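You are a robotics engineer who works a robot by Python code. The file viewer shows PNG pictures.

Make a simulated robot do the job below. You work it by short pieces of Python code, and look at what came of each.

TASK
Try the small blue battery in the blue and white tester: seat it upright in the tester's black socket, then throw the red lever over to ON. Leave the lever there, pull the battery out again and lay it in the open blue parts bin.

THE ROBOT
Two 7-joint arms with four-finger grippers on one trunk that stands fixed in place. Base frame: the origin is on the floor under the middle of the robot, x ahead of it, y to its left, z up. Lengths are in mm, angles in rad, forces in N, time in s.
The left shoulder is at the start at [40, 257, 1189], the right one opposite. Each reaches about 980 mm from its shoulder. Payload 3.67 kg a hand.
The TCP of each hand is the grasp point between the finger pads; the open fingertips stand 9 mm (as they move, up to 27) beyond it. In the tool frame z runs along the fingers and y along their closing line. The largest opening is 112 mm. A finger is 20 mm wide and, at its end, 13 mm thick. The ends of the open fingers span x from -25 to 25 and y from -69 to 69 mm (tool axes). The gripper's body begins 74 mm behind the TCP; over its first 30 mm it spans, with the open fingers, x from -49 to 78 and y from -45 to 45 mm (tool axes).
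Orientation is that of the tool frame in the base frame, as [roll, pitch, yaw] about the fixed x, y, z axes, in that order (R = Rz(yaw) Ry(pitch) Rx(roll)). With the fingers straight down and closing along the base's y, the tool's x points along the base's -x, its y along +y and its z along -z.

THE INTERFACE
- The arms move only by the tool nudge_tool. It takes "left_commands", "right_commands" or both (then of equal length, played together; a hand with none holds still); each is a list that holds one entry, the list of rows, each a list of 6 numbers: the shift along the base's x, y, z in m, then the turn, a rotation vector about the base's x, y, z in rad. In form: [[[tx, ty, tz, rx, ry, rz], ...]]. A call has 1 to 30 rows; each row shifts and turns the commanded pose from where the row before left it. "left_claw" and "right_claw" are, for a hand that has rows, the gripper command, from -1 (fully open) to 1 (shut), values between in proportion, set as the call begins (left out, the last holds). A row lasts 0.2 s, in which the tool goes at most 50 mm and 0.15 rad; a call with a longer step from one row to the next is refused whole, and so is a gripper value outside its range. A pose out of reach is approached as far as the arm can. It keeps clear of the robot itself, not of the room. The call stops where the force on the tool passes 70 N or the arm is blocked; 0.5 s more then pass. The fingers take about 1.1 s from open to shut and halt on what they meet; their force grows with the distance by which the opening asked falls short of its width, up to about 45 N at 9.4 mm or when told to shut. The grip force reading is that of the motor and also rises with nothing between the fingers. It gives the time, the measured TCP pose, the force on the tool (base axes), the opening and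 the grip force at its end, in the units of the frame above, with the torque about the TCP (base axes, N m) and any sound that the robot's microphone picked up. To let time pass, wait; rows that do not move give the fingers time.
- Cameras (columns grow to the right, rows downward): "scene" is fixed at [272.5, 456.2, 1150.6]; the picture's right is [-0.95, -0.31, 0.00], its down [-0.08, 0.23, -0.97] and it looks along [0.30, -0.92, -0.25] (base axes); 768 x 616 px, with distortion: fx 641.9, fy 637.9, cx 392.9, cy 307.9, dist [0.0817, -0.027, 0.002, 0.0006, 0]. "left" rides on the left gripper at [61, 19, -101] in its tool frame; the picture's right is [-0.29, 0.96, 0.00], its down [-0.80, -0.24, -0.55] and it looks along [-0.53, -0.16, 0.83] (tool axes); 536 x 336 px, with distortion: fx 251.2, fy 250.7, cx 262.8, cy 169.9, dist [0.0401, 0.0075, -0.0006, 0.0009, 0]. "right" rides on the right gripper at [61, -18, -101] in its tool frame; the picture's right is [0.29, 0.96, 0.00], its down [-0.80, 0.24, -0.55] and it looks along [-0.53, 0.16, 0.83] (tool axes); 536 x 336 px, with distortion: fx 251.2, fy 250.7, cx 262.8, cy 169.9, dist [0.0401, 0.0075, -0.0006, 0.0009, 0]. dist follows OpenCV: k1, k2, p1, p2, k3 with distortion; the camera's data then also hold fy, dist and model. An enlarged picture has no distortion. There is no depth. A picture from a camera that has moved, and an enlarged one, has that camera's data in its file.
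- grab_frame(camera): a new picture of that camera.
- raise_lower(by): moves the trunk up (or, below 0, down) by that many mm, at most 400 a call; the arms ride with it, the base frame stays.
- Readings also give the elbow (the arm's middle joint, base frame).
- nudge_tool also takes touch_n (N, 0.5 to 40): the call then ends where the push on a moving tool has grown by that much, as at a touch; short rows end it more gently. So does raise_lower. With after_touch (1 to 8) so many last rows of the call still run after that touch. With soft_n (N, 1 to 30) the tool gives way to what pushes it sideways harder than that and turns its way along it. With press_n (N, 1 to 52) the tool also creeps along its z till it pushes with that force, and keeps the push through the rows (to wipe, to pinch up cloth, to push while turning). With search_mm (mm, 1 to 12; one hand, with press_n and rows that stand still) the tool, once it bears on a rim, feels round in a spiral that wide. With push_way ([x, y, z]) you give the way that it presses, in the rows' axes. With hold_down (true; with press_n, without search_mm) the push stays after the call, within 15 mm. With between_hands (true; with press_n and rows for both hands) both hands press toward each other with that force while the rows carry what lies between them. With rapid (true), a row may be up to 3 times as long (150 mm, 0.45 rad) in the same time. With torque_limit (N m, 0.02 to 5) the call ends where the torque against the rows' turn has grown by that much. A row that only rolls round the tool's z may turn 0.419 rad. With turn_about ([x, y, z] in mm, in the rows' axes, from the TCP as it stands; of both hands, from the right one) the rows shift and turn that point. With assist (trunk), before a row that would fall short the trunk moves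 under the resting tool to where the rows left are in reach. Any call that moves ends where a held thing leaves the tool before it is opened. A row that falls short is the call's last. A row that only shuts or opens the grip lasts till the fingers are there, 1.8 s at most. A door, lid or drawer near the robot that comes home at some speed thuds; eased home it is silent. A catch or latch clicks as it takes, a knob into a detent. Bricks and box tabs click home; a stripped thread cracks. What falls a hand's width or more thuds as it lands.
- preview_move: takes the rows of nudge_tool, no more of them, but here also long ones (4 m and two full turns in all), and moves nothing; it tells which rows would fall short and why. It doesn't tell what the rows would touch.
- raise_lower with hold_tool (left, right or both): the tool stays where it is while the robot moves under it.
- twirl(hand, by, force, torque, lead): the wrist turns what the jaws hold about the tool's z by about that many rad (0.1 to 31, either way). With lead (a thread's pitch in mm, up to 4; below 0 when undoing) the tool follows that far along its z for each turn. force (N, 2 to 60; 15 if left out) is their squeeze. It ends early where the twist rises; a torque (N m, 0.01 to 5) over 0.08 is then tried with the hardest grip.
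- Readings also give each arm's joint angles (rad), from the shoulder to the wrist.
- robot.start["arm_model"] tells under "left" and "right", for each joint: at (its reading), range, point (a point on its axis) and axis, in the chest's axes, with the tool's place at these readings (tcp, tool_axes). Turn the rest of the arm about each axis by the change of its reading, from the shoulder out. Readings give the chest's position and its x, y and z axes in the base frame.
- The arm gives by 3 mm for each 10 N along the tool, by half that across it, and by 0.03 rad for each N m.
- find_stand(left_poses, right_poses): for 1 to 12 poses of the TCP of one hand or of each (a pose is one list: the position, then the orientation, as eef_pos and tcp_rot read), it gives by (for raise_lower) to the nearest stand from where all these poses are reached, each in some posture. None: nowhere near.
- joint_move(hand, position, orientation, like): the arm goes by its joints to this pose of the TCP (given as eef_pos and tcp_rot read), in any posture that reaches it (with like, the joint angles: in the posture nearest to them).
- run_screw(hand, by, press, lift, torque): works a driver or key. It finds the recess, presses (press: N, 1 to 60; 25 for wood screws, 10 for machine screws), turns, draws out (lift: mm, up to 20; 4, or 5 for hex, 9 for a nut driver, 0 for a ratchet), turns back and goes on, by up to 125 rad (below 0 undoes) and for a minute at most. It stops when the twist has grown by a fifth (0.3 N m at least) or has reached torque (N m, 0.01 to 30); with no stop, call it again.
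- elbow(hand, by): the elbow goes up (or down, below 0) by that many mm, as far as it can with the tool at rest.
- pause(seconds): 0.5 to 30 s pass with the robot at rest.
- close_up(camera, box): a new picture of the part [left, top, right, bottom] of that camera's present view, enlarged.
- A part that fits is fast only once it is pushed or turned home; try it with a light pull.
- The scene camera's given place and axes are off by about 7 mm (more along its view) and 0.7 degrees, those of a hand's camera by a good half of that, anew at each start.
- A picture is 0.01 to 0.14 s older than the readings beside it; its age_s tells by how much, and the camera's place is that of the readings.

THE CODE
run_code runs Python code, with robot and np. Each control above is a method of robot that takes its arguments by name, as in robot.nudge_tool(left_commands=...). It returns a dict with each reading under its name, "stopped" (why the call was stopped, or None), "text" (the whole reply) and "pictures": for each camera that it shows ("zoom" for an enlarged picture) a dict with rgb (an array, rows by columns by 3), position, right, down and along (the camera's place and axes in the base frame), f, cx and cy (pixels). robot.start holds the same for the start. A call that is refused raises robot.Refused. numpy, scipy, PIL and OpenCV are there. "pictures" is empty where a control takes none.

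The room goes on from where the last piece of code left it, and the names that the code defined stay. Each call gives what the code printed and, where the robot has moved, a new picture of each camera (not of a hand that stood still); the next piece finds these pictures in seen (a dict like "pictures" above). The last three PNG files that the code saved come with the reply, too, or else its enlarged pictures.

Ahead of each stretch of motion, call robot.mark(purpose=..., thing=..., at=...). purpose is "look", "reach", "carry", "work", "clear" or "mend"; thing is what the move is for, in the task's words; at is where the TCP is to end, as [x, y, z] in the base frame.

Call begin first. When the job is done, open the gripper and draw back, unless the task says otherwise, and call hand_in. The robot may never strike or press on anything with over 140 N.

Request:
begin()

```text
The code runs in /workdir/runs/start0.
clock: 0.0
left_eef_pos: [506.6, -39.5, 1210.2]
left_tcp_rot: [3.139, -0.001, -3.139]
left_contact_force: [0.3, -1.0, -0.1]
left_ft_torque: [0.0, 0.0, 0.02]
left_width: 112.1
left_finger_force: 0.1
left_joint angles: [1.738, 0.222, -1.175, 1.48, 1.705, -2.011, 1.323]
left_elbow: [382.2, 300.8, 1258.2]
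right_eef_pos: [346.4, -514.2, 1191.4]
right_tcp_rot: [3.139, -0.001, 3.141]
right_contact_force: [-0.4, 0.5, -0.3]
right_ft_torque: [0.0, -0.02, -0.01]
right_width: 112.1
right_finger_force: 0.1
right_joint angles: [0.712, 2.107, -0.384, 2.023, 2.107, -1.726, 0.206]
right_elbow: [-48.4, -565.7, 1336.7]
trunk travel left (down, up): [-310.0, 204.0]
chest position: [3.9, -3.2, 1188.0]
chest axes: [[1.0, 0.0, -0.0035], [0.0, 1.0, 0.0021], [0.0035, -0.0021, 1.0]]
at 0 s; pictures: scene, right, left
```

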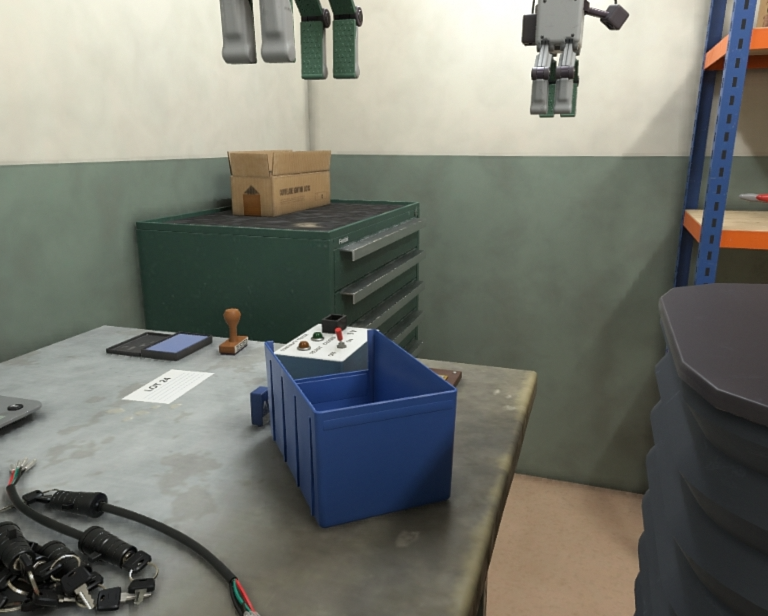

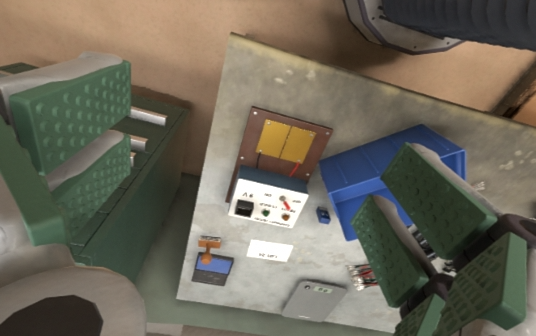

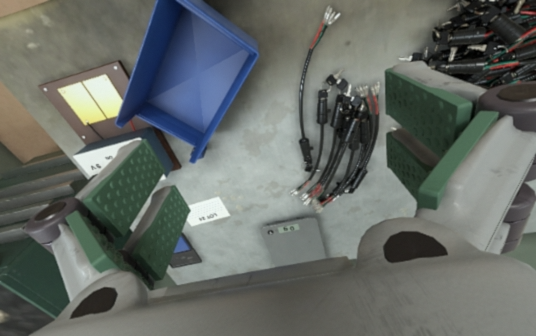

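```python
from PIL import Image
import cv2, pickle
print(robot.start.keys())
for k,v in robot.start['pictures'].items():
    print(k,{a:b for a,b in v.items() if a!='rgb'})
print(robot.start['arm_model'])
z1=robot.close_up(camera='scene',box=[240,290,400,440])
z2=robot.close_up(camera='right',box=[215,150,345,240])
z3=robot.close_up(camera='left',box=[30,50,230,200])
for i,z in enumerate([z1,z2,z3]):
    p=z['pictures']['zoom']; print({a:b for a,b in p.items() if a!='rgb'},p['rgb'].shape)
    Image.fromarray(p['rgb']).save(f'z{i}.png')
```

```text
dict_keys(['stopped', 'text', 'clock', 'left_eef_pos', 'left_tcp_rot', 'left_contact_force', 'left_ft_torque', 'left_width', 'left_finger_force', 'left_joint angles', 'left_elbow', 'right_eef_pos', 'right_tcp_rot', 'right_contact_force', 'right_ft_torque', 'right_width', 'right_finger_force', 'right_joint angles', 'right_elbow', 'trunk travel left (down, up)', 'chest position', 'chest axes', 'pictures', 'arm_model'])
scene {'position': array([ 272.5,  456.2, 1150.6]), 'right': array([-0.9506, -0.3103,  0.    ]), 'down': array([-0.0764,  0.2341, -0.9692]), 'along': array([ 0.3008, -0.9214, -0.2462]), 'f': 641.9, 'cx': 392.9, 'cy': 307.9, 'fy': 637.9, 'dist': array([ 0.0817, -0.027 ,  0.002 ,  0.0006,  0.    ]), 'model': 'radial', 'age_s': 0.027}
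right {'position': array([ 285.3, -532.9, 1292.3]), 'right': array([-0.288 ,  0.9577, -0.0011]), 'down': array([0.7977, 0.2406, 0.5529]), 'along': array([ 0.5297,  0.1584, -0.8333]), 'f': 251.2, 'cx': 262.8, 'cy': 169.9, 'fy': 250.7, 'dist': array([ 0.0401,  0.0075, -0.0006,  0.0009,  0.    ]), 'model': 'radial', 'age_s': 0.028}
left {'position': array([ 445.1,  -20.7, 1310.5]), 'right': array([0.2862, 0.9581, 0.0013]), 'down': array([ 0.798 , -0.2391,  0.5533]), 'along': array([ 0.5304, -0.1572, -0.833 ]), 'f': 251.2, 'cx': 262.8, 'cy': 169.9, 'fy': 250.7, 'dist': array([ 0.0401,  0.0075, -0.0006,  0.0009,  0.    ]), 'model': 'radial', 'age_s': 0.055}
{'left': {'at': [1.73765, 0.22131, -1.17373, 1.48004, 1.70606, -2.01114, 1.32313], 'range': [[-1.15192, 2.96706], [-0.40143, 2.56563], [-2.56563, 2.56563], [0.03491, 2.51327], [-2.86234, 2.86234], [-2.00713, 2.00713], [-3.00197, 3.00197]], 'point': [[35.8, 183.6, 0.7], [35.8, 259.1, 0.5], [137.2, 282.2, 17.9], [378.1, 307.3, 72.0], [436.8, 205.1, 131.1], [496.8, -32.7, 248.0], [497.1, -32.9, 193.0]], 'axis': [[0.0, -1.0, 0.0021], [-0.1695, 0.0021, 0.9855], [-0.9615, -0.2199, -0.1649], [0.24, -0.3791, -0.8937], [-0.2205, 0.8752, -0.4305], [-0.9691, -0.2466, -0.0048], [-0.0058, 0.0033, 1.0]], 'slides': [False, False, False, False, False, False, False], 'tcp': [498.1, -33.4, 26.5], 'tool_axes': [[-1.0, -0.0015, -0.0058], [-0.0015, 1.0, -0.0033], [0.0058, -0.0033, -1.0]]}, 'right': {'at': [0.71157, 2.10714, -0.3845, 2.02231, 2.10679, -1.72543, 0.2063], 'range': [[-1.15192, 2.96706], [-0.40143, 2.56563], [-2.56563, 2.56563], [0.03491, 2.51327], [-2.86234, 2.86234], [-2.00713, 2.00713], [-3.00197, 3.00197]], 'point': [[35.8, -178.6, 1.4], [35.8, -254.0, 1.6], [0.5, -344.6, 42.5], [-52.5, -562.0, 149.6], [74.1, -563.7, 186.4], [336.6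, -508.6, 229.6], [336.9, -508.8, 174.6]], 'axis': [[0.0, -1.0, 0.0021], [-0.755, -0.0014, -0.6557], [-0.3351, -0.8587, 0.3877], [-0.2393, 0.4755, 0.8465], [0.9662, 0.203, 0.1591], [0.2049, -0.9788, 0.0044], [0.006, -0.0033, -1.0]], 'slides': [False, False, False, False, False, False, False], 'tcp': [337.9, -509.3, 8.1], 'tool_axes': [[-1.0, -0.0002, -0.006], [-0.0001, 1.0, -0.0033], [0.006, -0.0033, -1.0]]}}
{'position': array([ 272.5,  456.2, 1150.6]), 'right': array([-0.9506, -0.3103,  0.    ]), 'down': array([-0.0764,  0.2341, -0.9692]), 'along': array([ 0.3008, -0.9214, -0.2462]), 'f': 2623.5, 'cx': 680.6, 'cy': 73.6, 'age_s': 0.027} (614, 768, 3)
{'position': array([ 285.3, -532.9, 1292.3]), 'right': array([-0.288 ,  0.9577, -0.0011]), 'down': array([0.7977, 0.2406, 0.5529]), 'along': array([ 0.5297,  0.1584, -0.8333]), 'f': 926.5, 'cx': 205.3, 'cy': 73.4, 'age_s': 0.028} (332, 536, 3)
{'position': array([ 445.1,  -20.7, 1310.5]), 'right': array([0.2862, 0.9581, 0.0013]), 'down': array([ 0.798 , -0.2391,  0.5533]), 'along': array([ 0.5304, -0.1572, -0.833 ]), 'f': 559.6, 'cx': 554.6, 'cy': 264.6, 'age_s': 0.055} (332, 536, 3)
at 0 s; pictures: z0.png, z1.png, z2.png
```

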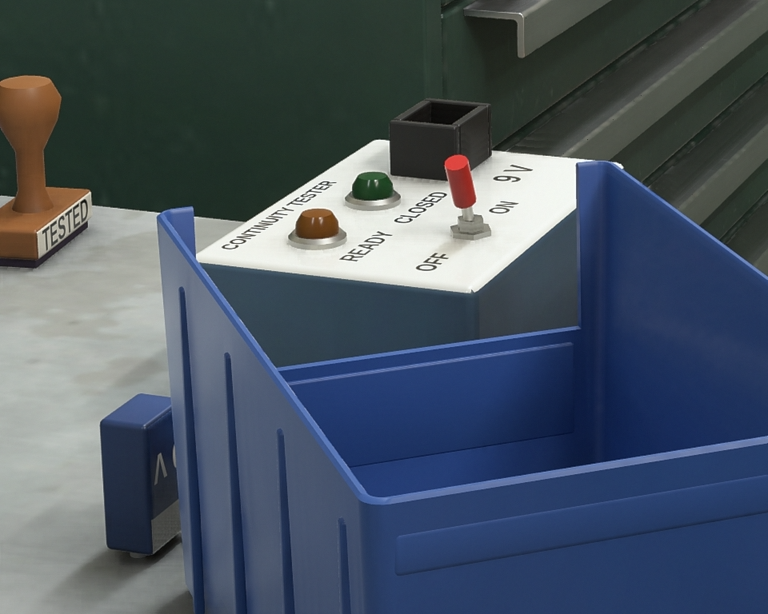

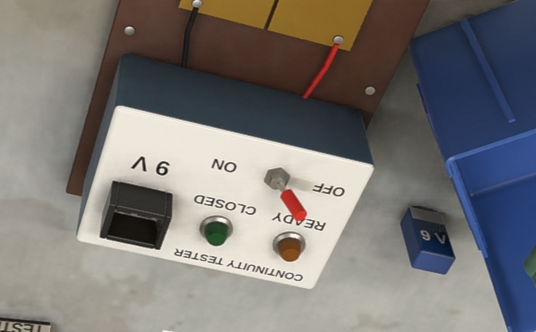

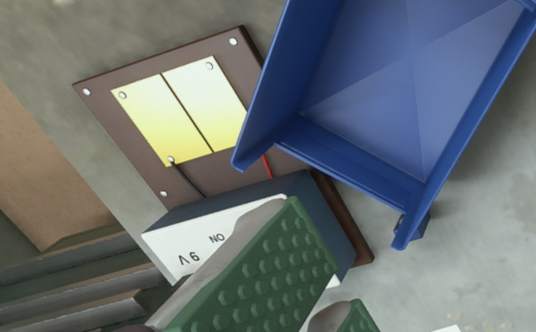

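```python
Z={}
def zoom(cam,box,name):
    z=robot.close_up(camera=cam,box=box); p=z['pictures']['zoom']; Z[name]=p
    im=p['rgb']
    Image.fromarray(im).save(name+'.png'); print(name,im.shape,p['f'],p['cx'],p['cy']); return p
zoom('scene',[235,370,315,434],'s_bat')
zoom('scene',[290,300,370,364],'s_sock')
zoom('right',[295,195,355,233],'r_bat')
```

```text
s_bat (614, 768, 3) 6144.6 1506.9 -593.8
s_sock (614, 768, 3) 6129.2 983.7 75.7
r_bat (332, 536, 3) 2193.4 -272.1 -218.5
at 0 s; pictures: s_bat.png, s_sock.png, r_bat.png
```

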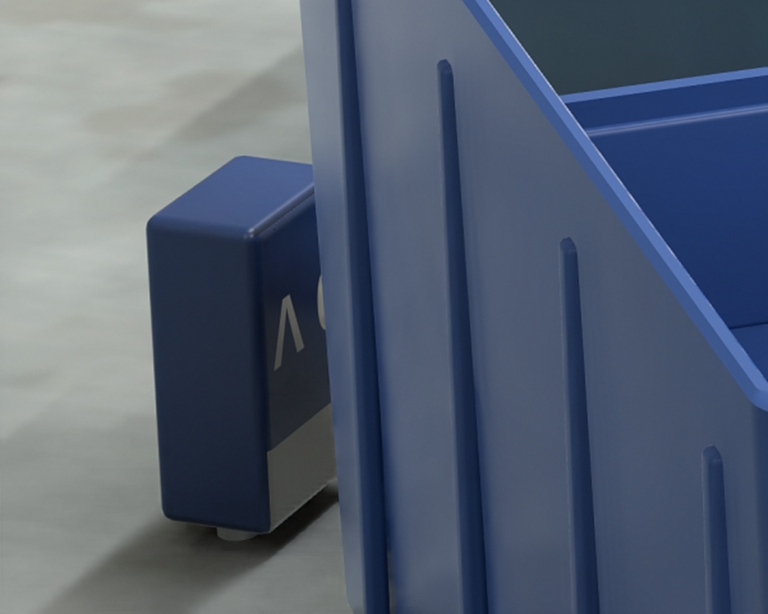

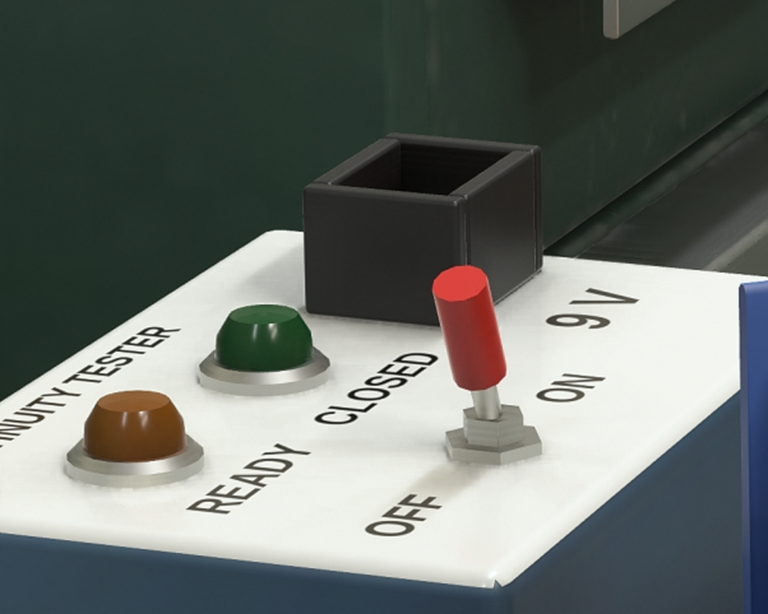

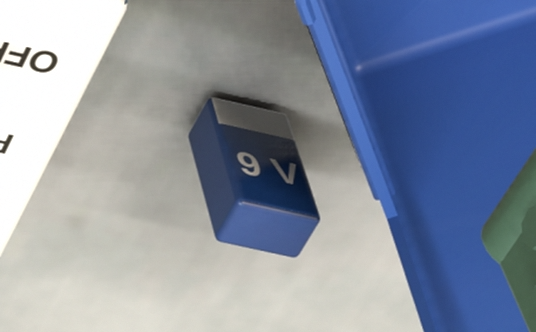

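```python
zoom('right',[222,190,280,226],'r_sock')
zoom('right',[255,185,315,223],'r_lev')
zoom('right',[300,100,500,260],'r_bin')
```

```text
r_sock (332, 536, 3) 2316.3 376.5 -185.4
r_lev (332, 536, 3) 2193.4 74.9 -131.9
r_bin (332, 536, 3) 522.8 -7.8 145.0
at 0 s; pictures: r_sock.png, r_lev.png, r_bin.png
```

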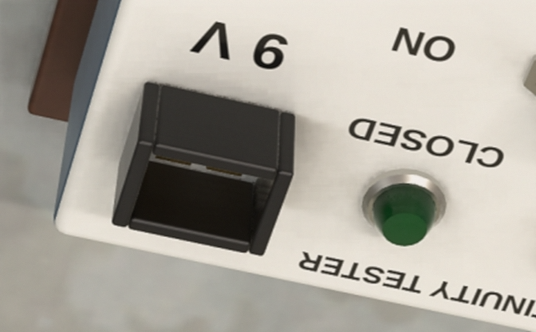

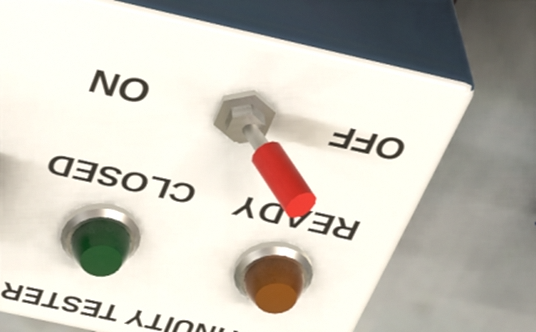

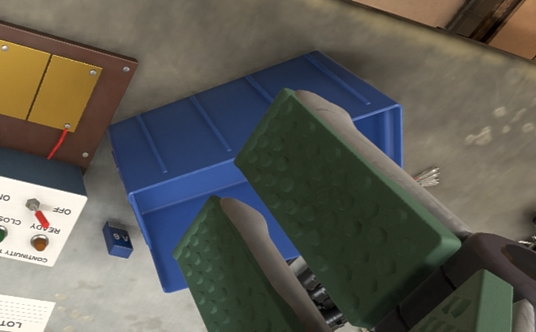

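```python
np.set_printoptions(precision=3,suppress=True,linewidth=150)
from scipy.spatial.transform import Rotation as Rot
def ray(p,uv):
    fx=p['f'];fy=p.get('fy',fx)
    if 'dist' in p:
        K=np.array([[fx,0,p['cx']],[0,fy,p['cy']],[0,0,1]])
        x,y=cv2.undistortPoints(np.array([[uv]],float),K,np.array(p['dist']))[0,0]
    else: x,y=(uv[0]-p['cx'])/fx,(uv[1]-p['cy'])/fy
    d=p['right']*x+p['down']*y+p['along']; return np.array(p['position'],float),d/np.linalg.norm(d)
def tri(*obs):
    A=np.zeros((3,3));b=np.zeros(3);rs=[ray(p,uv) for p,uv in obs]
    for o,d in rs:
        M=np.eye(3)-np.outer(d,d);A+=M;b+=M@o
    X=np.linalg.solve(A,b)
    return X,[round(float(np.linalg.norm(np.cross(X-o,d))),1) for o,d in rs]
def onz(p,uv,z):
    o,d=ray(p,uv);return o+d*(z-o[2])/d[2]
def proj(p,X):
    v=np.asarray(X,float)-p['position'];x,y,z=v@p['right'],v@p['down'],v@p['along']
    fx=p['f'];fy=p.get('fy',fx)
    if 'dist' in p:
        K=np.array([[fx,0,p['cx']],[0,fy,p['cy']],[0,0,1]])
        return cv2.projectPoints(np.array([[x,y,z]]),np.zeros(3),np.zeros(3),K,np.array(p['dist']))[0][0,0]
    return np.array([p['cx']+fx*x/z,p['cy']+fy*y/z])
for n,a,b in [('bat++',(148,222),(298,257)),('bat-+',(250,237),(320,219)),('bat+-',(240,155),(216,239)),('batbot-+',(268,532),(287,113))]:
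    print(n,tri((Z['s_bat'],a),(Z['r_bat'],b)))
for n,a,b in [('s++',(304,187),(265,256)),('s-+',(463,197),(293,172)),('s--',(541,146),(135,143)),('s+-',(389,134),(112,224)),('sb--',(543,268),(145,82)),('green',(263,314),(405,229))]:
    print(n,tri((Z['s_sock'],a),(Z['r_sock'],b)))
for n,a,b in [('levtip',(460,283),(301,205)),('levbase',(489,418),(250,128)),('orange',(134,402),(276,297)),('corner-+',(497,585),(472,91))]:
    print(n,tri((Z['s_sock'],a),(Z['r_lev'],b)))
S0=robot.start['pictures']
for k in S0: Image.fromarray(S0[k]['rgb']).resize((S0[k]['rgb'].shape[1]*2,S0[k]['rgb'].shape[0]*2),Image.LANCZOS).save(k+'0.png')
```

```text
bat++ (array([ 692.44 , -235.927,  833.208]), [2.5, 2.5])
bat-+ (array([ 676.796, -236.168,  832.862]), [2.6, 2.6])
bat+- (array([ 692.784, -261.969,  833.236]), [2.7, 2.7])
batbot-+ (array([ 676.356, -236.811,  788.861]), [3.1, 3.1])
s++ (array([ 682.719, -442.662,  880.223]), [2.6, 2.6])
s-+ (array([ 654.242, -443.523,  880.572]), [2.9, 2.9])
s-- (array([ 656.309, -481.783,  879.754]), [2.5, 2.5])
s+- (array([ 683.94 , -480.961,  879.548]), [2.7, 2.7])
sb-- (array([ 655.946, -481.354,  858.124]), [2.7, 2.7])
green (array([ 675.033, -408.972,  868.399]), [2.7, 2.7])
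levtip (array([ 625.078, -373.057,  888.05 ]), [2.8, 2.8])
levbase (array([ 625.359, -384.633,  862.885]), [3.0, 3.0])
orange (array([ 674.517, -360.313,  868.05 ]), [2.7, 2.7])
corner-+ (array([ 602.482, -331.716,  855.595]), [2.7, 2.7])
at 0 s; pictures: scene0.png, right0.png, left0.png
```

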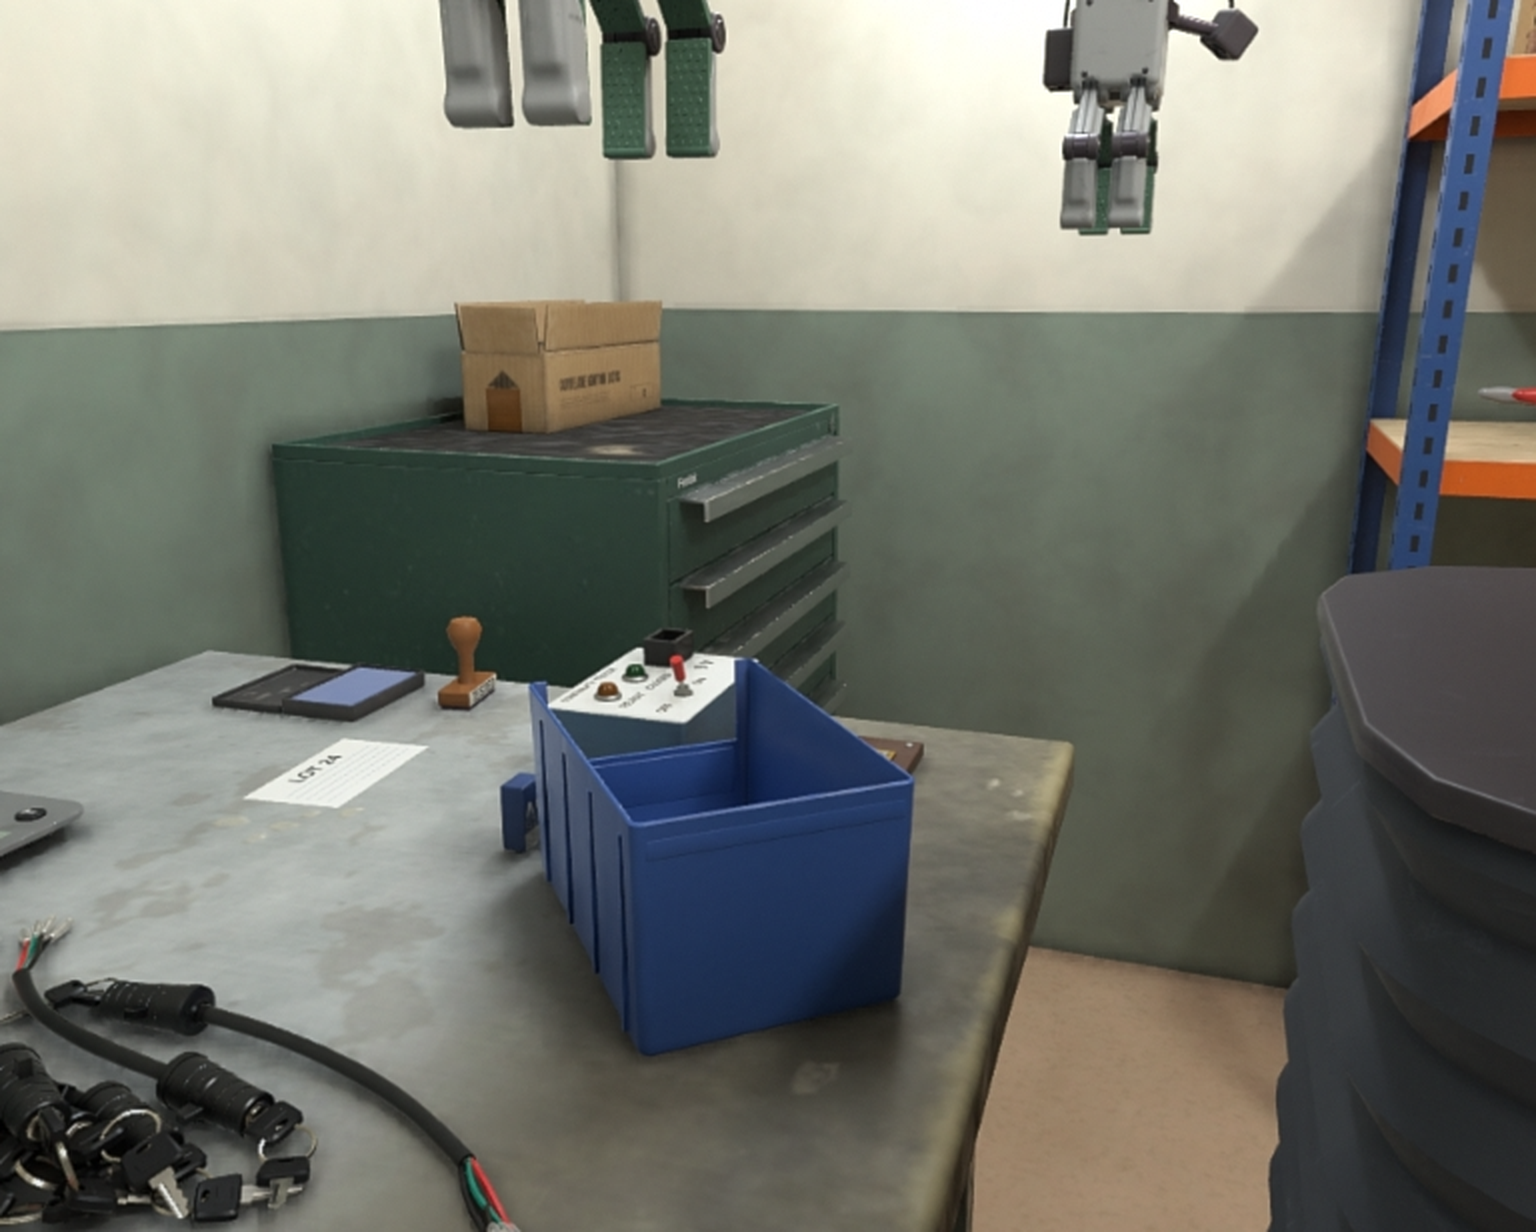

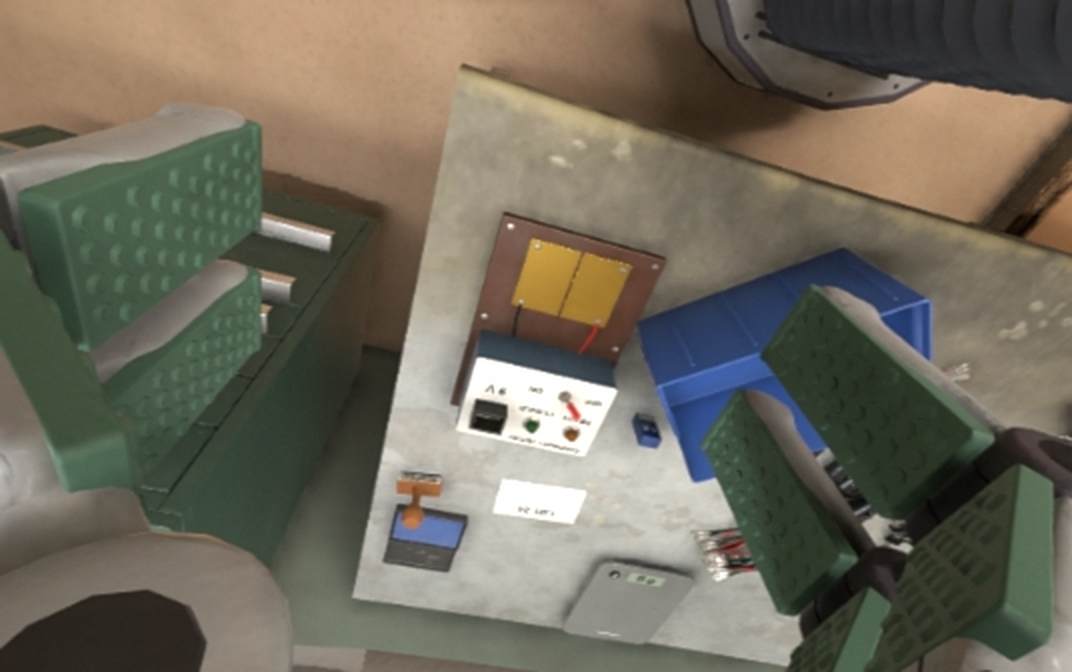

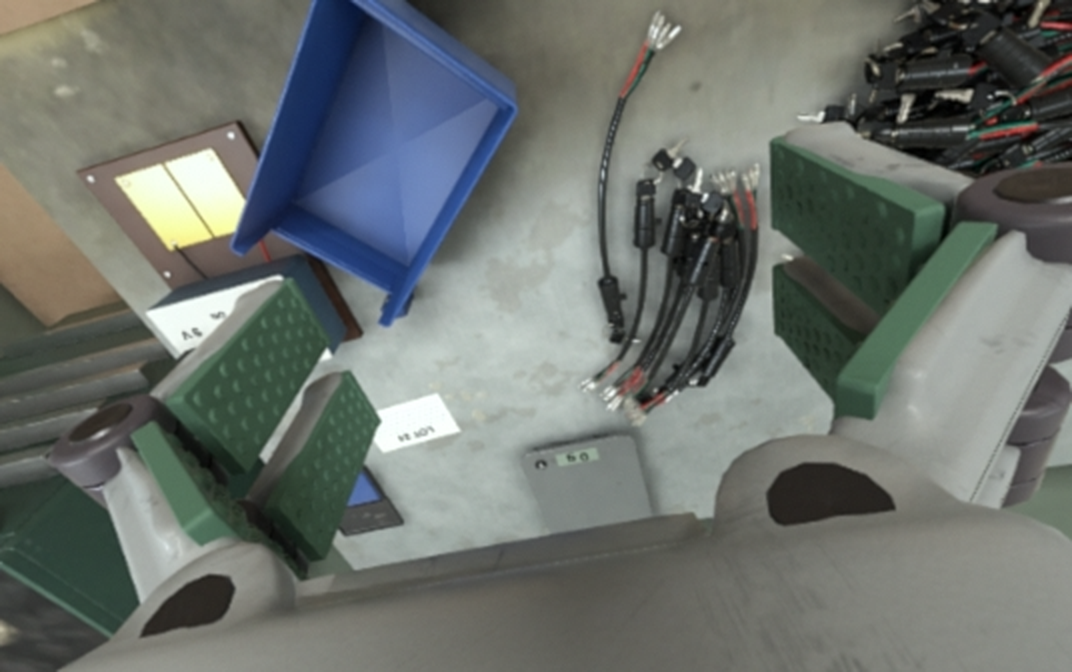

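```python
s,l,r=S0['scene'],S0['left'],S0['right']
h=lambda a,b:(a/2-0.25,b/2-0.25)
print('tip +x',tri((s,h(537,685)),(l,h(386,322)),(r,h(695,479))))
print('tip -x',tri((s,h(745,660)),(l,h(238,250)),(r,h(660,388))))
print('c ++',tri((s,h(632,825)),(l,h(515,105))))
print('c -+',tri((s,h(912,778)),(r,h(930,300))))
print('bot -+',tri((s,h(900,997)),(r,h(846,249))))
print('bot --',onz(r,h(638,323),785))
print('bot ++',onz(s,h(645,1054),785))
print('low wall -x',tri((s,h(737,740)),(l,h(275,231))))
print('board --',tri((s,h(923,743)),(l,h(79,171)),(r,h(504,213))), tri((l,h(79,171)),(r,h(504,213))))
print('board -+',tri((l,h(240,121)),(r,h(666,258))))
print('table corner',tri((s,h(1073,744)),(r,h(461,66))))
print('stamp top',tri((s,h(464,620)),(r,h(413,520))))
print('label',tri((s,h(246,798)),(l,h(459,430)),(r,h(574,524))),tri((l,h(459,430)),(r,h(574,524))))
print('label',tri((s,h(337,807)),(l,h(437,394)),(r,h(586,490))),tri((l,h(437,394)),(r,h(586,490))))
zoom('scene',[490,0,650,128],'s_rh')
zoom('scene',[210,0,370,128],'s_lh')
zoom('left',[160,125,240,175],'l_bat')
```

```text
tip +x (array([ 652.458, -221.923,  907.355]), [6.5, 8.0, 4.1])
tip -x (array([ 548.355, -312.631,  906.41 ]), [7.5, 7.0, 4.5])
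c ++ (array([505.201, -43.583, 912.275]), [4.4, 4.4])
c -+ (array([ 396.588, -143.394,  909.335]), [5.1, 5.1])
bot -+ (array([ 401.923, -144.6  ,  785.831]), [3.8, 3.8])
bot -- [ 546.1   -316.984  785.   ]
bot ++ [513.206 -57.871 785.   ]
low wall -x (array([ 548.574, -291.414,  864.191]), [1.9, 1.9])
board -- (array([ 463.103, -497.77 ,  790.85 ]), [11.0, 12.1, 6.9]) (array([ 462.735, -501.973,  772.259]), [4.5, 4.5])
board -+ (array([ 461.994, -316.901,  774.514]), [2.5, 2.5])
table corner (array([ 353.24 , -574.909,  784.641]), [6.8, 6.8])
stamp top (array([ 887.54 , -512.015,  861.473]), [4.4, 4.4])
label (array([ 913.446, -260.928,  785.791]), [6.5, 11.5, 6.1]) (array([ 913.099, -261.647,  781.641]), [8.5, 8.5])
label (array([ 841.404, -267.272,  783.109]), [8.1, 9.8, 4.4]) (array([ 842.894, -267.795,  775.413]), [6.0, 6.0])
s_rh (614, 768, 3) 3113.0 -460.3 1478.9
s_lh (614, 768, 3) 3113.4 877.9 1482.8
l_bat (332, 536, 3) 1666.2 682.4 298.0
at 0 s; pictures: s_rh.png, s_lh.png, l_bat.png
```

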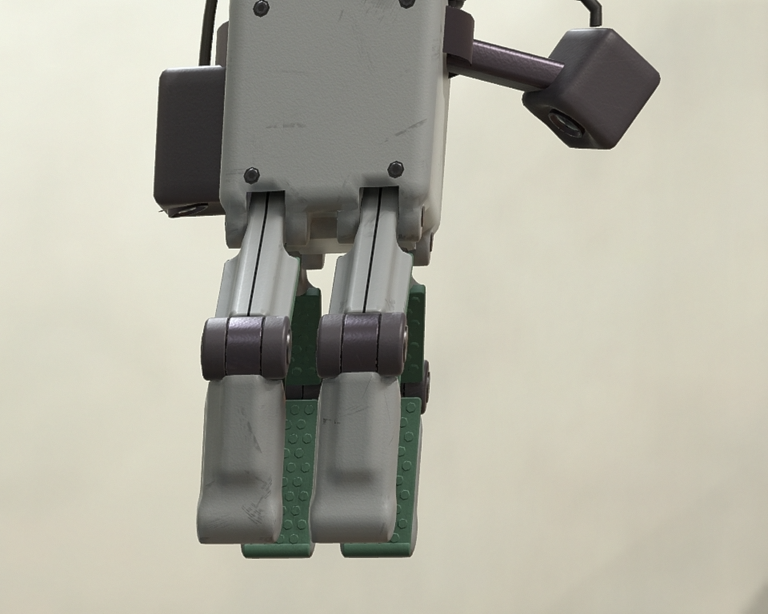

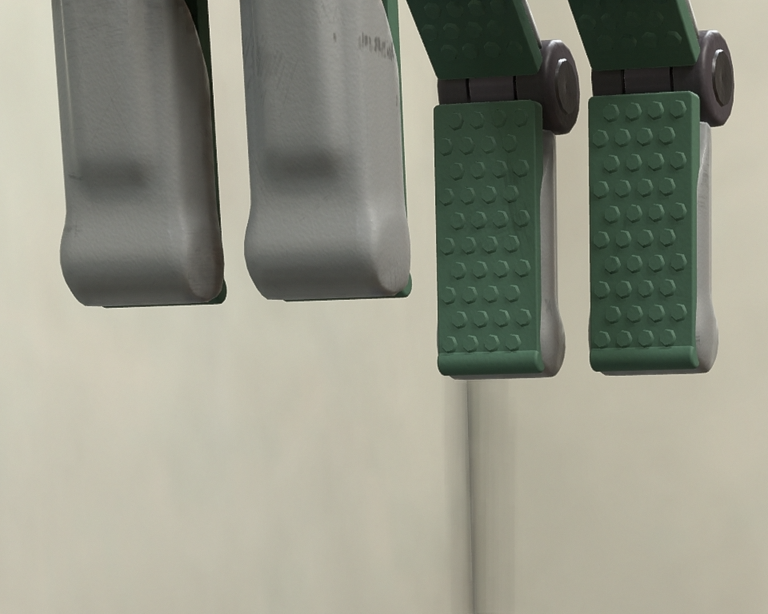

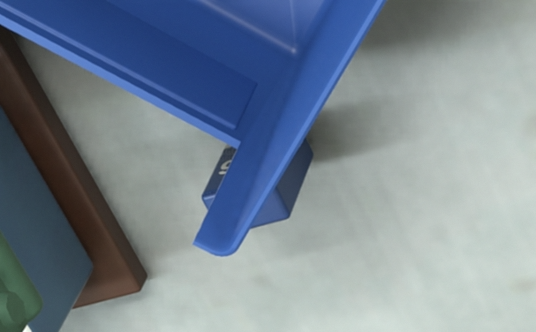

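```python
zoom('scene',[245,325,325,389],'s_tip')
zoom('right',[310,200,390,250],'r_tip')
zoom('left',[100,60,270,170],'l_bin')
```

```text
s_tip (614, 768, 3) 6136.9 1412.0 -163.3
r_tip (332, 536, 3) 1668.9 -305.1 -198.5
l_bin (332, 536, 3) 762.4 500.2 331.2
at 0 s; pictures: s_tip.png, r_tip.png, l_bin.png
```

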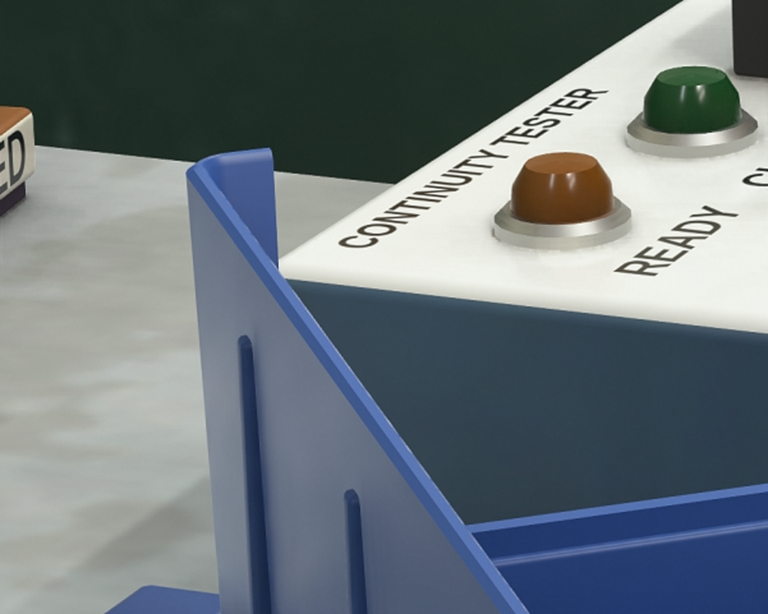

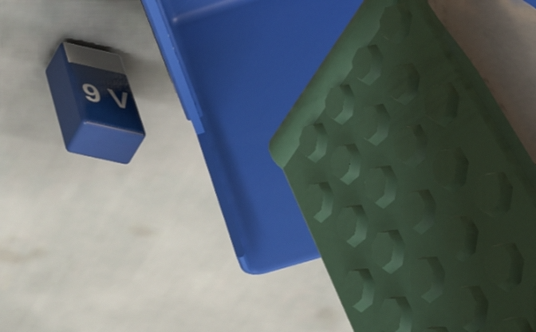

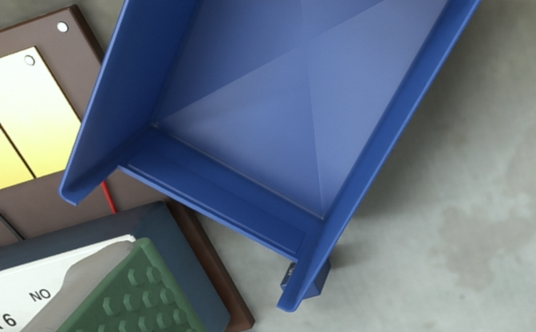

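```python
print('lip end',tri((Z['s_tip'],(270,150)),(Z['r_tip'],(240,258))), tri((Z['l_bat'],(195,243)),(Z['r_tip'],(240,258))))
print('corner',tri((Z['s_tip'],(196,163)),(Z['r_tip'],(250,274))),tri((Z['l_bat'],(229,255)),(Z['r_tip'],(250,274))))
print('bat++ l r',tri((Z['l_bat'],(289,217)),(Z['r_bat'],(298,257))))
print('bat-- l r',tri((Z['l_bat'],(203,196)),(Z['r_bat'],(238,202))))
st=dict(robot.start)
def pose(st,hand='right'):
    return np.array(st[hand+'_eef_pos'],float),Rot.from_euler('xyz',st[hand+'_tcp_rot'])
Rdown=Rot.from_matrix(np.diag([-1,1,-1.]))
def Rg(yaw_deg=0,tilt_deg=0):
    # closing along base x (turned by yaw), camera on the -y side; tilt leans the hand's top to -y
    return Rot.from_euler('z',yaw_deg,degrees=True)*Rot.from_euler('x',tilt_deg,degrees=True)*Rot.from_euler('z',90,degrees=True)*Rdown
print(Rg(0,10).as_matrix())
from scipy.interpolate import CubicSpline, PchipInterpolator
def path_rows(p0,R0,pts,R1,n,ease=True,rot_span=(0,1)):
    P=np.array([p0]+list(pts),float)
    d=np.r_[0,np.cumsum(np.linalg.norm(np.diff(P,axis=0),axis=1))]; d/=d[-1]
    f=PchipInterpolator(d,P) if len(P)>2 else (lambda s:P[0]+np.outer(s,P[1]-P[0]))
    t=np.linspace(0,1,n+1)
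    s=0.35*t+0.65*(3*t**2-2*t**3) if ease else t
    Q=f(s); rv=(R1*R0.inv()).as_rotvec()
    sr=np.clip((s-rot_span[0])/(rot_span[1]-rot_span[0]),0,1)
    rows=[list(map(float,np.r_[(Q[i+1]-Q[i])/1000,rv*(sr[i+1]-sr[i])])) for i in range(n)]
    a=np.array(rows); print('max step',np.linalg.norm(a[:,:3],axis=1).max()*1000,np.linalg.norm(a[:,3:],axis=1).max())
    return rows
p0,R0=pose(st)
rows=path_rows(p0,R0,[[640,-330,1010],[685,-270,930]],Rg(0,10),18)
print(robot.preview_move(right_commands=[rows])['text'])
def P(p,R): return list(map(float,p))+list(map(float,R.as_euler('xyz')))
print(robot.find_stand(right_poses=[P([685,-250,841],Rg(0,10)),P([669,-466,910],Rg(2,10)),P([625,-340,900],Rg(2,10)),P([525,-180,845],Rg(40,10))])['text'])
```

```text
lip end (array([ 653.545, -231.256,  910.641]), [1.9, 1.9]) (array([ 650.685, -228.259,  904.337]), [4.8, 4.8])
corner (array([ 660.334, -223.923,  910.25 ]), [2.0, 2.0]) (array([ 657.481, -220.897,  903.798]), [4.8, 4.8])
bat++ l r (array([ 689.354, -232.781,  825.755]), [5.0, 5.0])
bat-- l r (array([ 674.589, -258.109,  824.275]), [5.4, 5.4])
[[-0.    -1.     0.   ]
 [-0.985  0.     0.174]
 [-0.174  0.    -0.985]]
max step 36.4867096997415 0.11586863800178562
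every row is in reach
by: -100.0
at 0 s; pictures: scene
```

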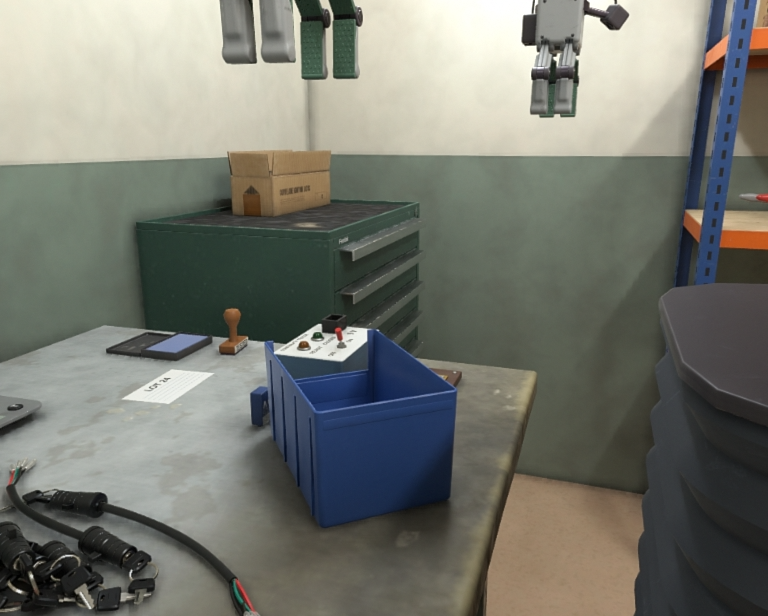

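```python
def Ry(yaw): return Rot.from_euler('z',yaw,degrees=True)*Rdown
way=[([700,-249,930],0),([700,-249,838],0),([700,-249,950],0),([684,-462,950],2),([684,-462,905],2),([684,-462,950],2),([640,-320,950],2),([640,-320,900],2),([640,-360,900],2),([640,-360,1000],2),([530,-180,1000],0),([530,-180,840],0)]
rows=[];p,R=p0,R0
for q,y in way:
    rows.append(list(map(float,np.r_[(np.array(q)-p)/1000,(Ry(y)*R.inv()).as_rotvec()])));p,R=np.array(q,float),Ry(y)
print(robot.preview_move(right_commands=[rows])['text'])
print(robot.find_stand(right_poses=[P(q,Ry(y)) for q,y in way])['text'])
# yaw estimates from the right camera only
for nm,pic,pts,z in [('bat',Z['r_bat'],[(238,202),(320,219),(298,257),(216,239)],831),('sock',Z['r_sock'],[(135,143),(293,172),(265,256),(112,224)],878)]:
    Q=np.array([onz(pic,u,z) for u in pts]);print(nm,Q,Q.mean(0))
    for a,b in [(0,1),(3,2)]:
        d=Q[b]-Q[a];print(np.degrees(np.arctan2(-d[0],d[1])),np.linalg.norm(d))
```

```text
every row is in reach
by: 0.0
bat [[ 675.646 -262.007  831.   ]
 [ 675.013 -236.395  831.   ]
 [ 691.048 -235.925  831.   ]
 [ 691.219 -262.048  831.   ]] [ 683.232 -249.094  831.   ]
1.4162703452061836 25.62059464427245
0.37444003292798117 26.123782203264167
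sock [[ 654.606 -482.039  878.   ]
 [ 652.637 -443.72   878.   ]
 [ 681.21  -442.885  878.   ]
 [ 681.645 -481.319  878.   ]] [ 667.525 -462.491  878.   ]
2.941159144103641 38.3702236043528
0.6492976324343712 38.4368099128426
at 0 s; pictures: scene
```

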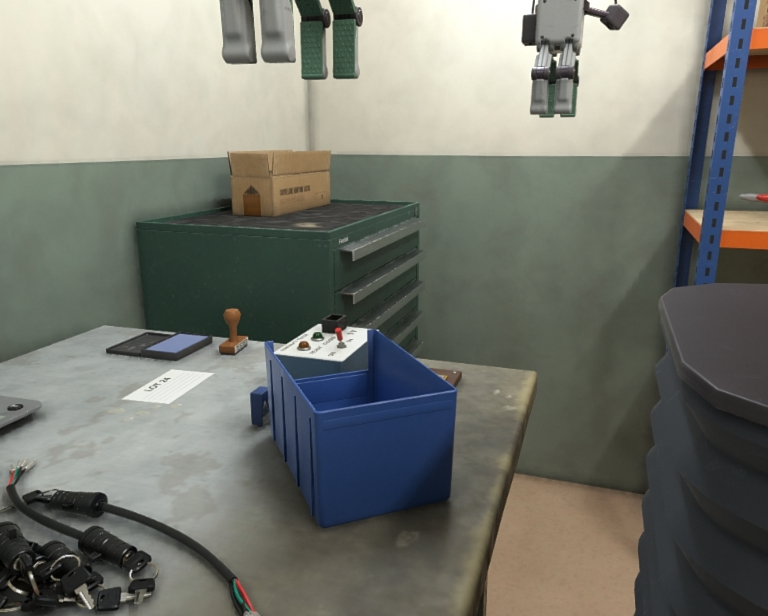

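```python
claw=lambda w:float(1-2*w/112)
cmd={'p':p0.copy(),'R':R0}
LOG=[]
def go(pts,R=None,n=5,w=None,ease=True,rot_span=(0,1),frm=None,**kw):
    global st
    p,Rc=(cmd['p'],cmd['R']) if frm is None else frm
    R=Rc if R is None else R
    rows=path_rows(p,Rc,pts,R,n,ease,rot_span)
    if w is not None: kw['right_claw']=claw(w)
    st=robot.nudge_tool(right_commands=[rows],**kw)
    cmd['p'],cmd['R']=np.array(pts[-1],float),R
    if st['stopped']: cmd['p'],cmd['R']=pose(st)
    LOG.append(st);print(st['text']);return st
robot.mark(purpose='reach',thing='small blue battery',at=[700,-249,838])
go([[655,-283,1020],[703,-249,935]],Ry(0.8),n=16,w=52)
stA=st
```

```text
max step 43.03810431728966 0.0012225315728869527
clock: 3.7
left_eef_pos: [505.4, -37.9, 1211.6]
left_tcp_rot: [3.139, -0.001, -3.139]
left_contact_force: [0.5, 0.4, 0.2]
left_ft_torque: [-0.01, -0.01, 0.03]
left_width: 112.1
left_finger_force: 0.0
left_joint angles: [1.74, 0.218, -1.173, 1.485, 1.709, -2.012, 1.332]
left_elbow: [383.1, 304.8, 1259.8]
right_eef_pos: [683.0, -260.8, 974.7]
right_tcp_rot: [3.14, -0.003, -3.128]
right_contact_force: [-0.4, 0.6, -0.2]
right_ft_torque: [-0.02, 0.01, -0.02]
right_width: 51.5
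right_finger_force: 0.1
right_joint angles: [-1.15, 2.548, 0.913, 1.304, 2.03, -1.29, 0.515]
right_elbow: [326.0, -431.2, 1295.4]
right hand out of reach, approached as far as the arm can: row 14 (row 14: joint 1, 2 at its end (1 is at the shoulder); short by 7.0 mm and 0.0 rad)
right joints allow a turn about the tool's z of: [2.443, -3.491]
trunk travel left (down, up): [-310.0, 204.0]
chest position: [6.3, -1.6, 1189.0]
chest axes: [[1.0, 0.0, -0.005], [0.0, 1.0, 0.0012], [0.005, -0.0012, 1.0]]
at 4 s; pictures: scene, right
```

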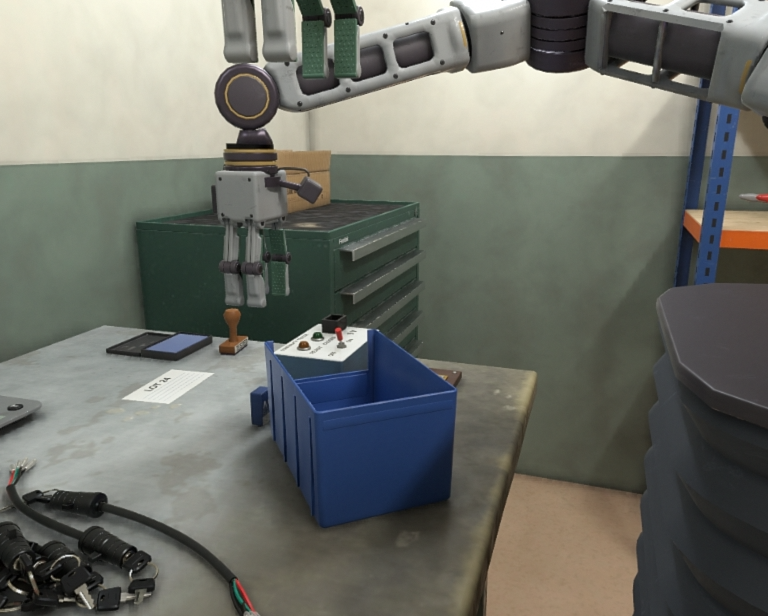

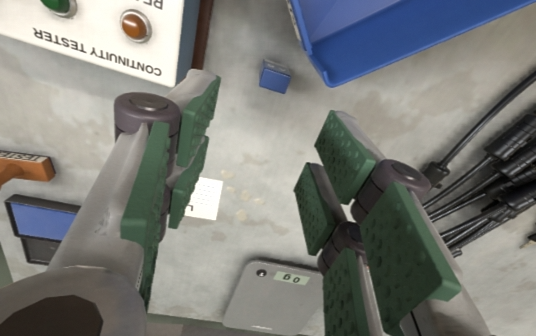

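```python
SA=dict(seen)
print({a:b for a,b in SA['right'].items() if a!='rgb'})
cmd['p'],cmd['R']=pose(st)
def prev(way):
    rows=[];p,R=pose(st)
    for q,y in way:
        Rn=Ry(y) if np.isscalar(y) else y
        rows.append(list(map(float,np.r_[(np.array(q)-p)/1000,(Rn*R.inv()).as_rotvec()])));p,R=np.array(q,float),Rn
    print(robot.preview_move(right_commands=[rows])['text'])
prev(way)
prev(way[:2])
zoom('right',[245,45,345,108],'rA_bat')
zoom('scene',[190,220,330,332],'sA_h')
```

```text
{'position': array([ 621.1, -281.5, 1075.3]), 'right': array([-0.3  ,  0.954,  0.004]), 'down': array([0.797, 0.248, 0.551]), 'along': array([ 0.525,  0.168, -0.835]), 'f': 251.2, 'cx': 262.8, 'cy': 169.9, 'fy': 250.7, 'dist': array([ 0.04 ,  0.007, -0.001,  0.001,  0.   ]), 'model': 'radial', 'age_s': 0.052}
right hand would fall short: row 1, 2, 3, 4 (row 1: joint 1, 2 at its end (1 is at the shoulder); short by 47.0 mm and 0.017 rad; another posture of the arm reaches the last pose; with assist the robot looks for a place from which the rows are in reach)
right hand would fall short: row 1, 2 (row 1: joint 1, 2 at its end (1 is at the shoulder); short by 47.0 mm and 0.017 rad; another posture of the arm reaches the last pose; with assist the robot looks for a place from which the rows are in reach)
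rA_bat (332, 536, 3) 1338.2 98.2 659.2
sA_h (614, 768, 3) 3503.0 1105.0 482.2
at 4 s; pictures: scene, rA_bat.png, sA_h.png
```

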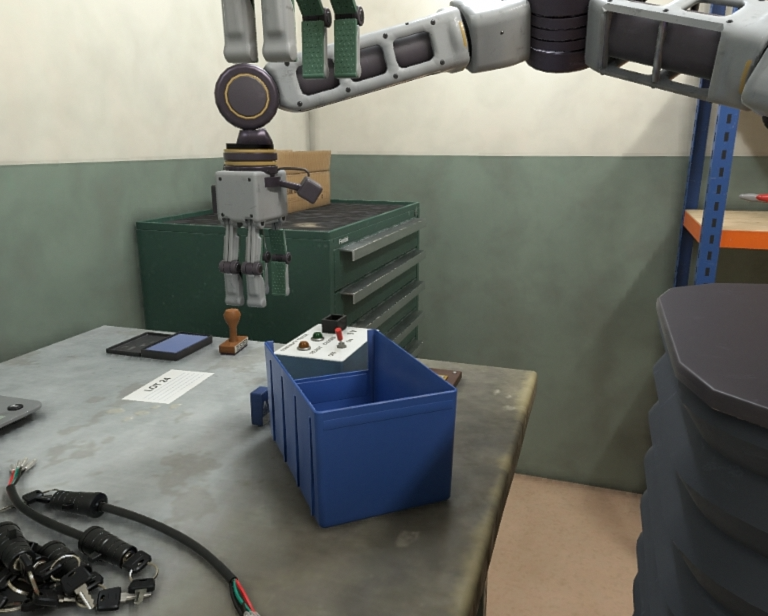

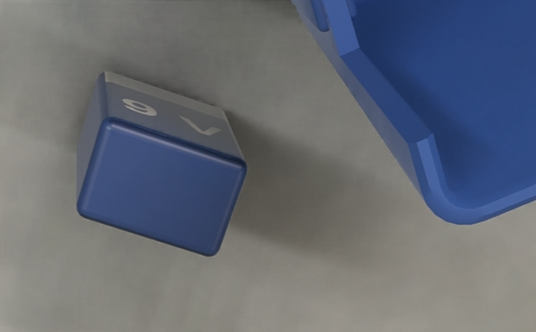

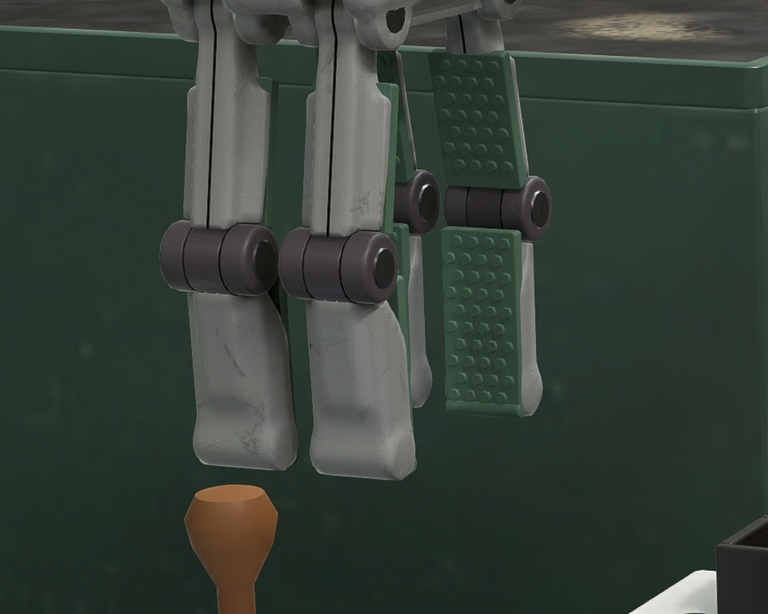

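```python
from scipy.optimize import least_squares
AM=robot.start['arm_model']['right']
at=np.array(AM['at']);rng=np.array(AM['range']);PT=np.array(AM['point']);AX=np.array(AM['axis']);AX/=np.linalg.norm(AX,axis=1)[:,None]
def fk(q,s=None,dz=0,full=False):
    s=st if s is None else s
    C=np.array(s['chest axes']).T;c=np.array(s['chest position'])+[0,0,dz]
    R=np.eye(3);t=np.zeros(3);pts=[]
    for i in range(7):
        pts.append(c+C@(R@PT[i]+t))
        Ri=Rot.from_rotvec(AX[i]*(q[i]-at[i])).as_matrix()
        t=t+R@(PT[i]-Ri@PT[i]);R=R@Ri
    p=c+C@(R@np.array(AM['tcp'])+t);Rt=C@R@np.array(AM['tool_axes']).T
    return (p,Rt,np.array(pts)) if full else (p,Rt)
qn=np.array(st['right_joint angles']);print(fk(qn,full=True))
def ik(p,R,q0,dz=0,wreg=0.3):
    def res(q):
        a,b=fk(q,dz=dz);return np.r_[a-p,300*(Rot.from_matrix(b)*R.inv()).as_rotvec(),wreg*(q-q0)]
    r=least_squares(res,np.clip(q0,rng[:,0]+.031,rng[:,1]-.031),bounds=(rng[:,0]+.03,rng[:,1]-.03),max_nfev=60)
    return r.x,np.linalg.norm(r.fun[:6])
rs=np.random.RandomState(0);sols=[]
for k in range(60):
    q,e=ik(np.array([700,-249,975.]),Ry(0.8),rs.uniform(rng[:,0],rng[:,1]))
    if e<1: sols.append(q)
out=[]
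for q in sols:
    T=np.array([fk(qn+(q-qn)*t)[0] for t in np.linspace(0,1,21)])
    out.append((np.linalg.norm(T-T[0],axis=1).max(),T[:,2].min(),q,fk(q,full=True)[2][3]))
for o in sorted(out,key=lambda o:o[0]): print(round(o[0]),round(o[1]),o[2],o[3].round())
```

```text
(array([ 678.984, -259.982,  978.451]), array([[-1.   , -0.014,  0.001],
       [-0.014,  1.   ,  0.001],
       [-0.001,  0.001, -1.   ]]), array([[  42.107, -180.202, 1190.007],
       [  42.148, -255.602, 1190.062],
       [ 122.019, -314.592, 1225.676],
       [ 329.346, -430.933, 1296.554],
       [ 453.44 , -391.904, 1275.044],
       [ 678.846, -260.132, 1199.959],
       [ 678.863, -260.128, 1144.957]]))
514 780 [ 2.093  0.388 -2.536  1.193  2.359 -1.166  0.377] [ 343. -371. 1333.]
526 808 [ 1.937  0.531 -2.194  1.194  2.036 -1.31   0.487] [ 344. -411. 1285.]
539 838 [ 1.596  0.628 -1.594  1.194  1.593 -1.569  0.552] [ 345. -436. 1197.]
540 841 [ 1.536  0.626 -1.494  1.194  1.524 -1.611  0.551] [ 346. -436. 1182.]
544 845 [ 1.428  0.611 -1.311  1.194  1.396 -1.69   0.543] [ 346. -432. 1155.]
545 845 [ 1.416  0.609 -1.29   1.194  1.381 -1.699  0.541] [ 346. -431. 1152.]
554 842 [ 1.223  0.529 -0.94   1.194  1.111 -1.851  0.489] [ 346. -410. 1100.]
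555 842 [ 1.217  0.525 -0.928  1.194  1.1   -1.856  0.486] [ 346. -409. 1098.]
559 839 [ 1.16   0.483 -0.812  1.194  0.998 -1.906  0.456] [ 346. -398. 1081.]
565 836 [ 1.112  0.437 -0.706  1.194  0.897 -1.952  0.421] [ 346. -386. 1067.]
567 834 [ 1.096  0.42  -0.669  1.194  0.859 -1.967  0.407] [ 346. -381. 1062.]
569 833 [ 1.086  0.408 -0.645  1.194  0.833 -1.977  0.398] [ 346. -377. 1059.]
569 833 [ 1.086  0.408 -0.645  1.194  0.833 -1.977  0.398] [ 346. -377. 1059.]
569 833 [ 1.086  0.408 -0.645  1.194  0.833 -1.977  0.398] [ 346. -377. 1059.]
616 912 [ 1.117  0.443 -0.719  1.194 -2.232  1.946 -2.716] [ 346. -387. 1069.]
617 907 [ 1.085  0.408 -0.644  1.194 -2.309  1.977 -2.744] [ 346. -377. 1059.]
617 907 [ 1.085  0.408 -0.644  1.194 -2.309  1.977 -2.744] [ 346. -377. 1059.]
617 921 [ 1.195  0.51  -0.884  1.194 -2.079  1.875 -2.666] [ 346. -405. 1092.]
643 936 [ 1.656  0.624 -1.695  1.194 -1.479  1.525 -2.592] [ 345. -435. 1212.]
644 936 [ 1.667  0.623 -1.714  1.194 -1.466  1.517 -2.593] [ 345. -435. 1214.]
645 936 [ 1.686  0.621 -1.746  1.194 -1.444  1.504 -2.595] [ 345. -434. 1219.]
652 934 [ 1.824  0.586 -1.985  1.194 -1.271  1.401 -2.617] [ 345. -425. 1255.]
653 933 [ 1.844  0.578 -2.02   1.194 -1.245  1.385 -2.622] [ 345. -423. 1260.]
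658 924 [ 1.994  0.491 -2.309  1.194 -1.006  1.261 -2.684] [ 344. -400. 1302.]
659 915 [ 2.031  0.459 -2.387  1.194 -0.934  1.227 -2.708] [ 344. -391. 1313.]
at 4 s; pictures: none, as the robot has not moved
```

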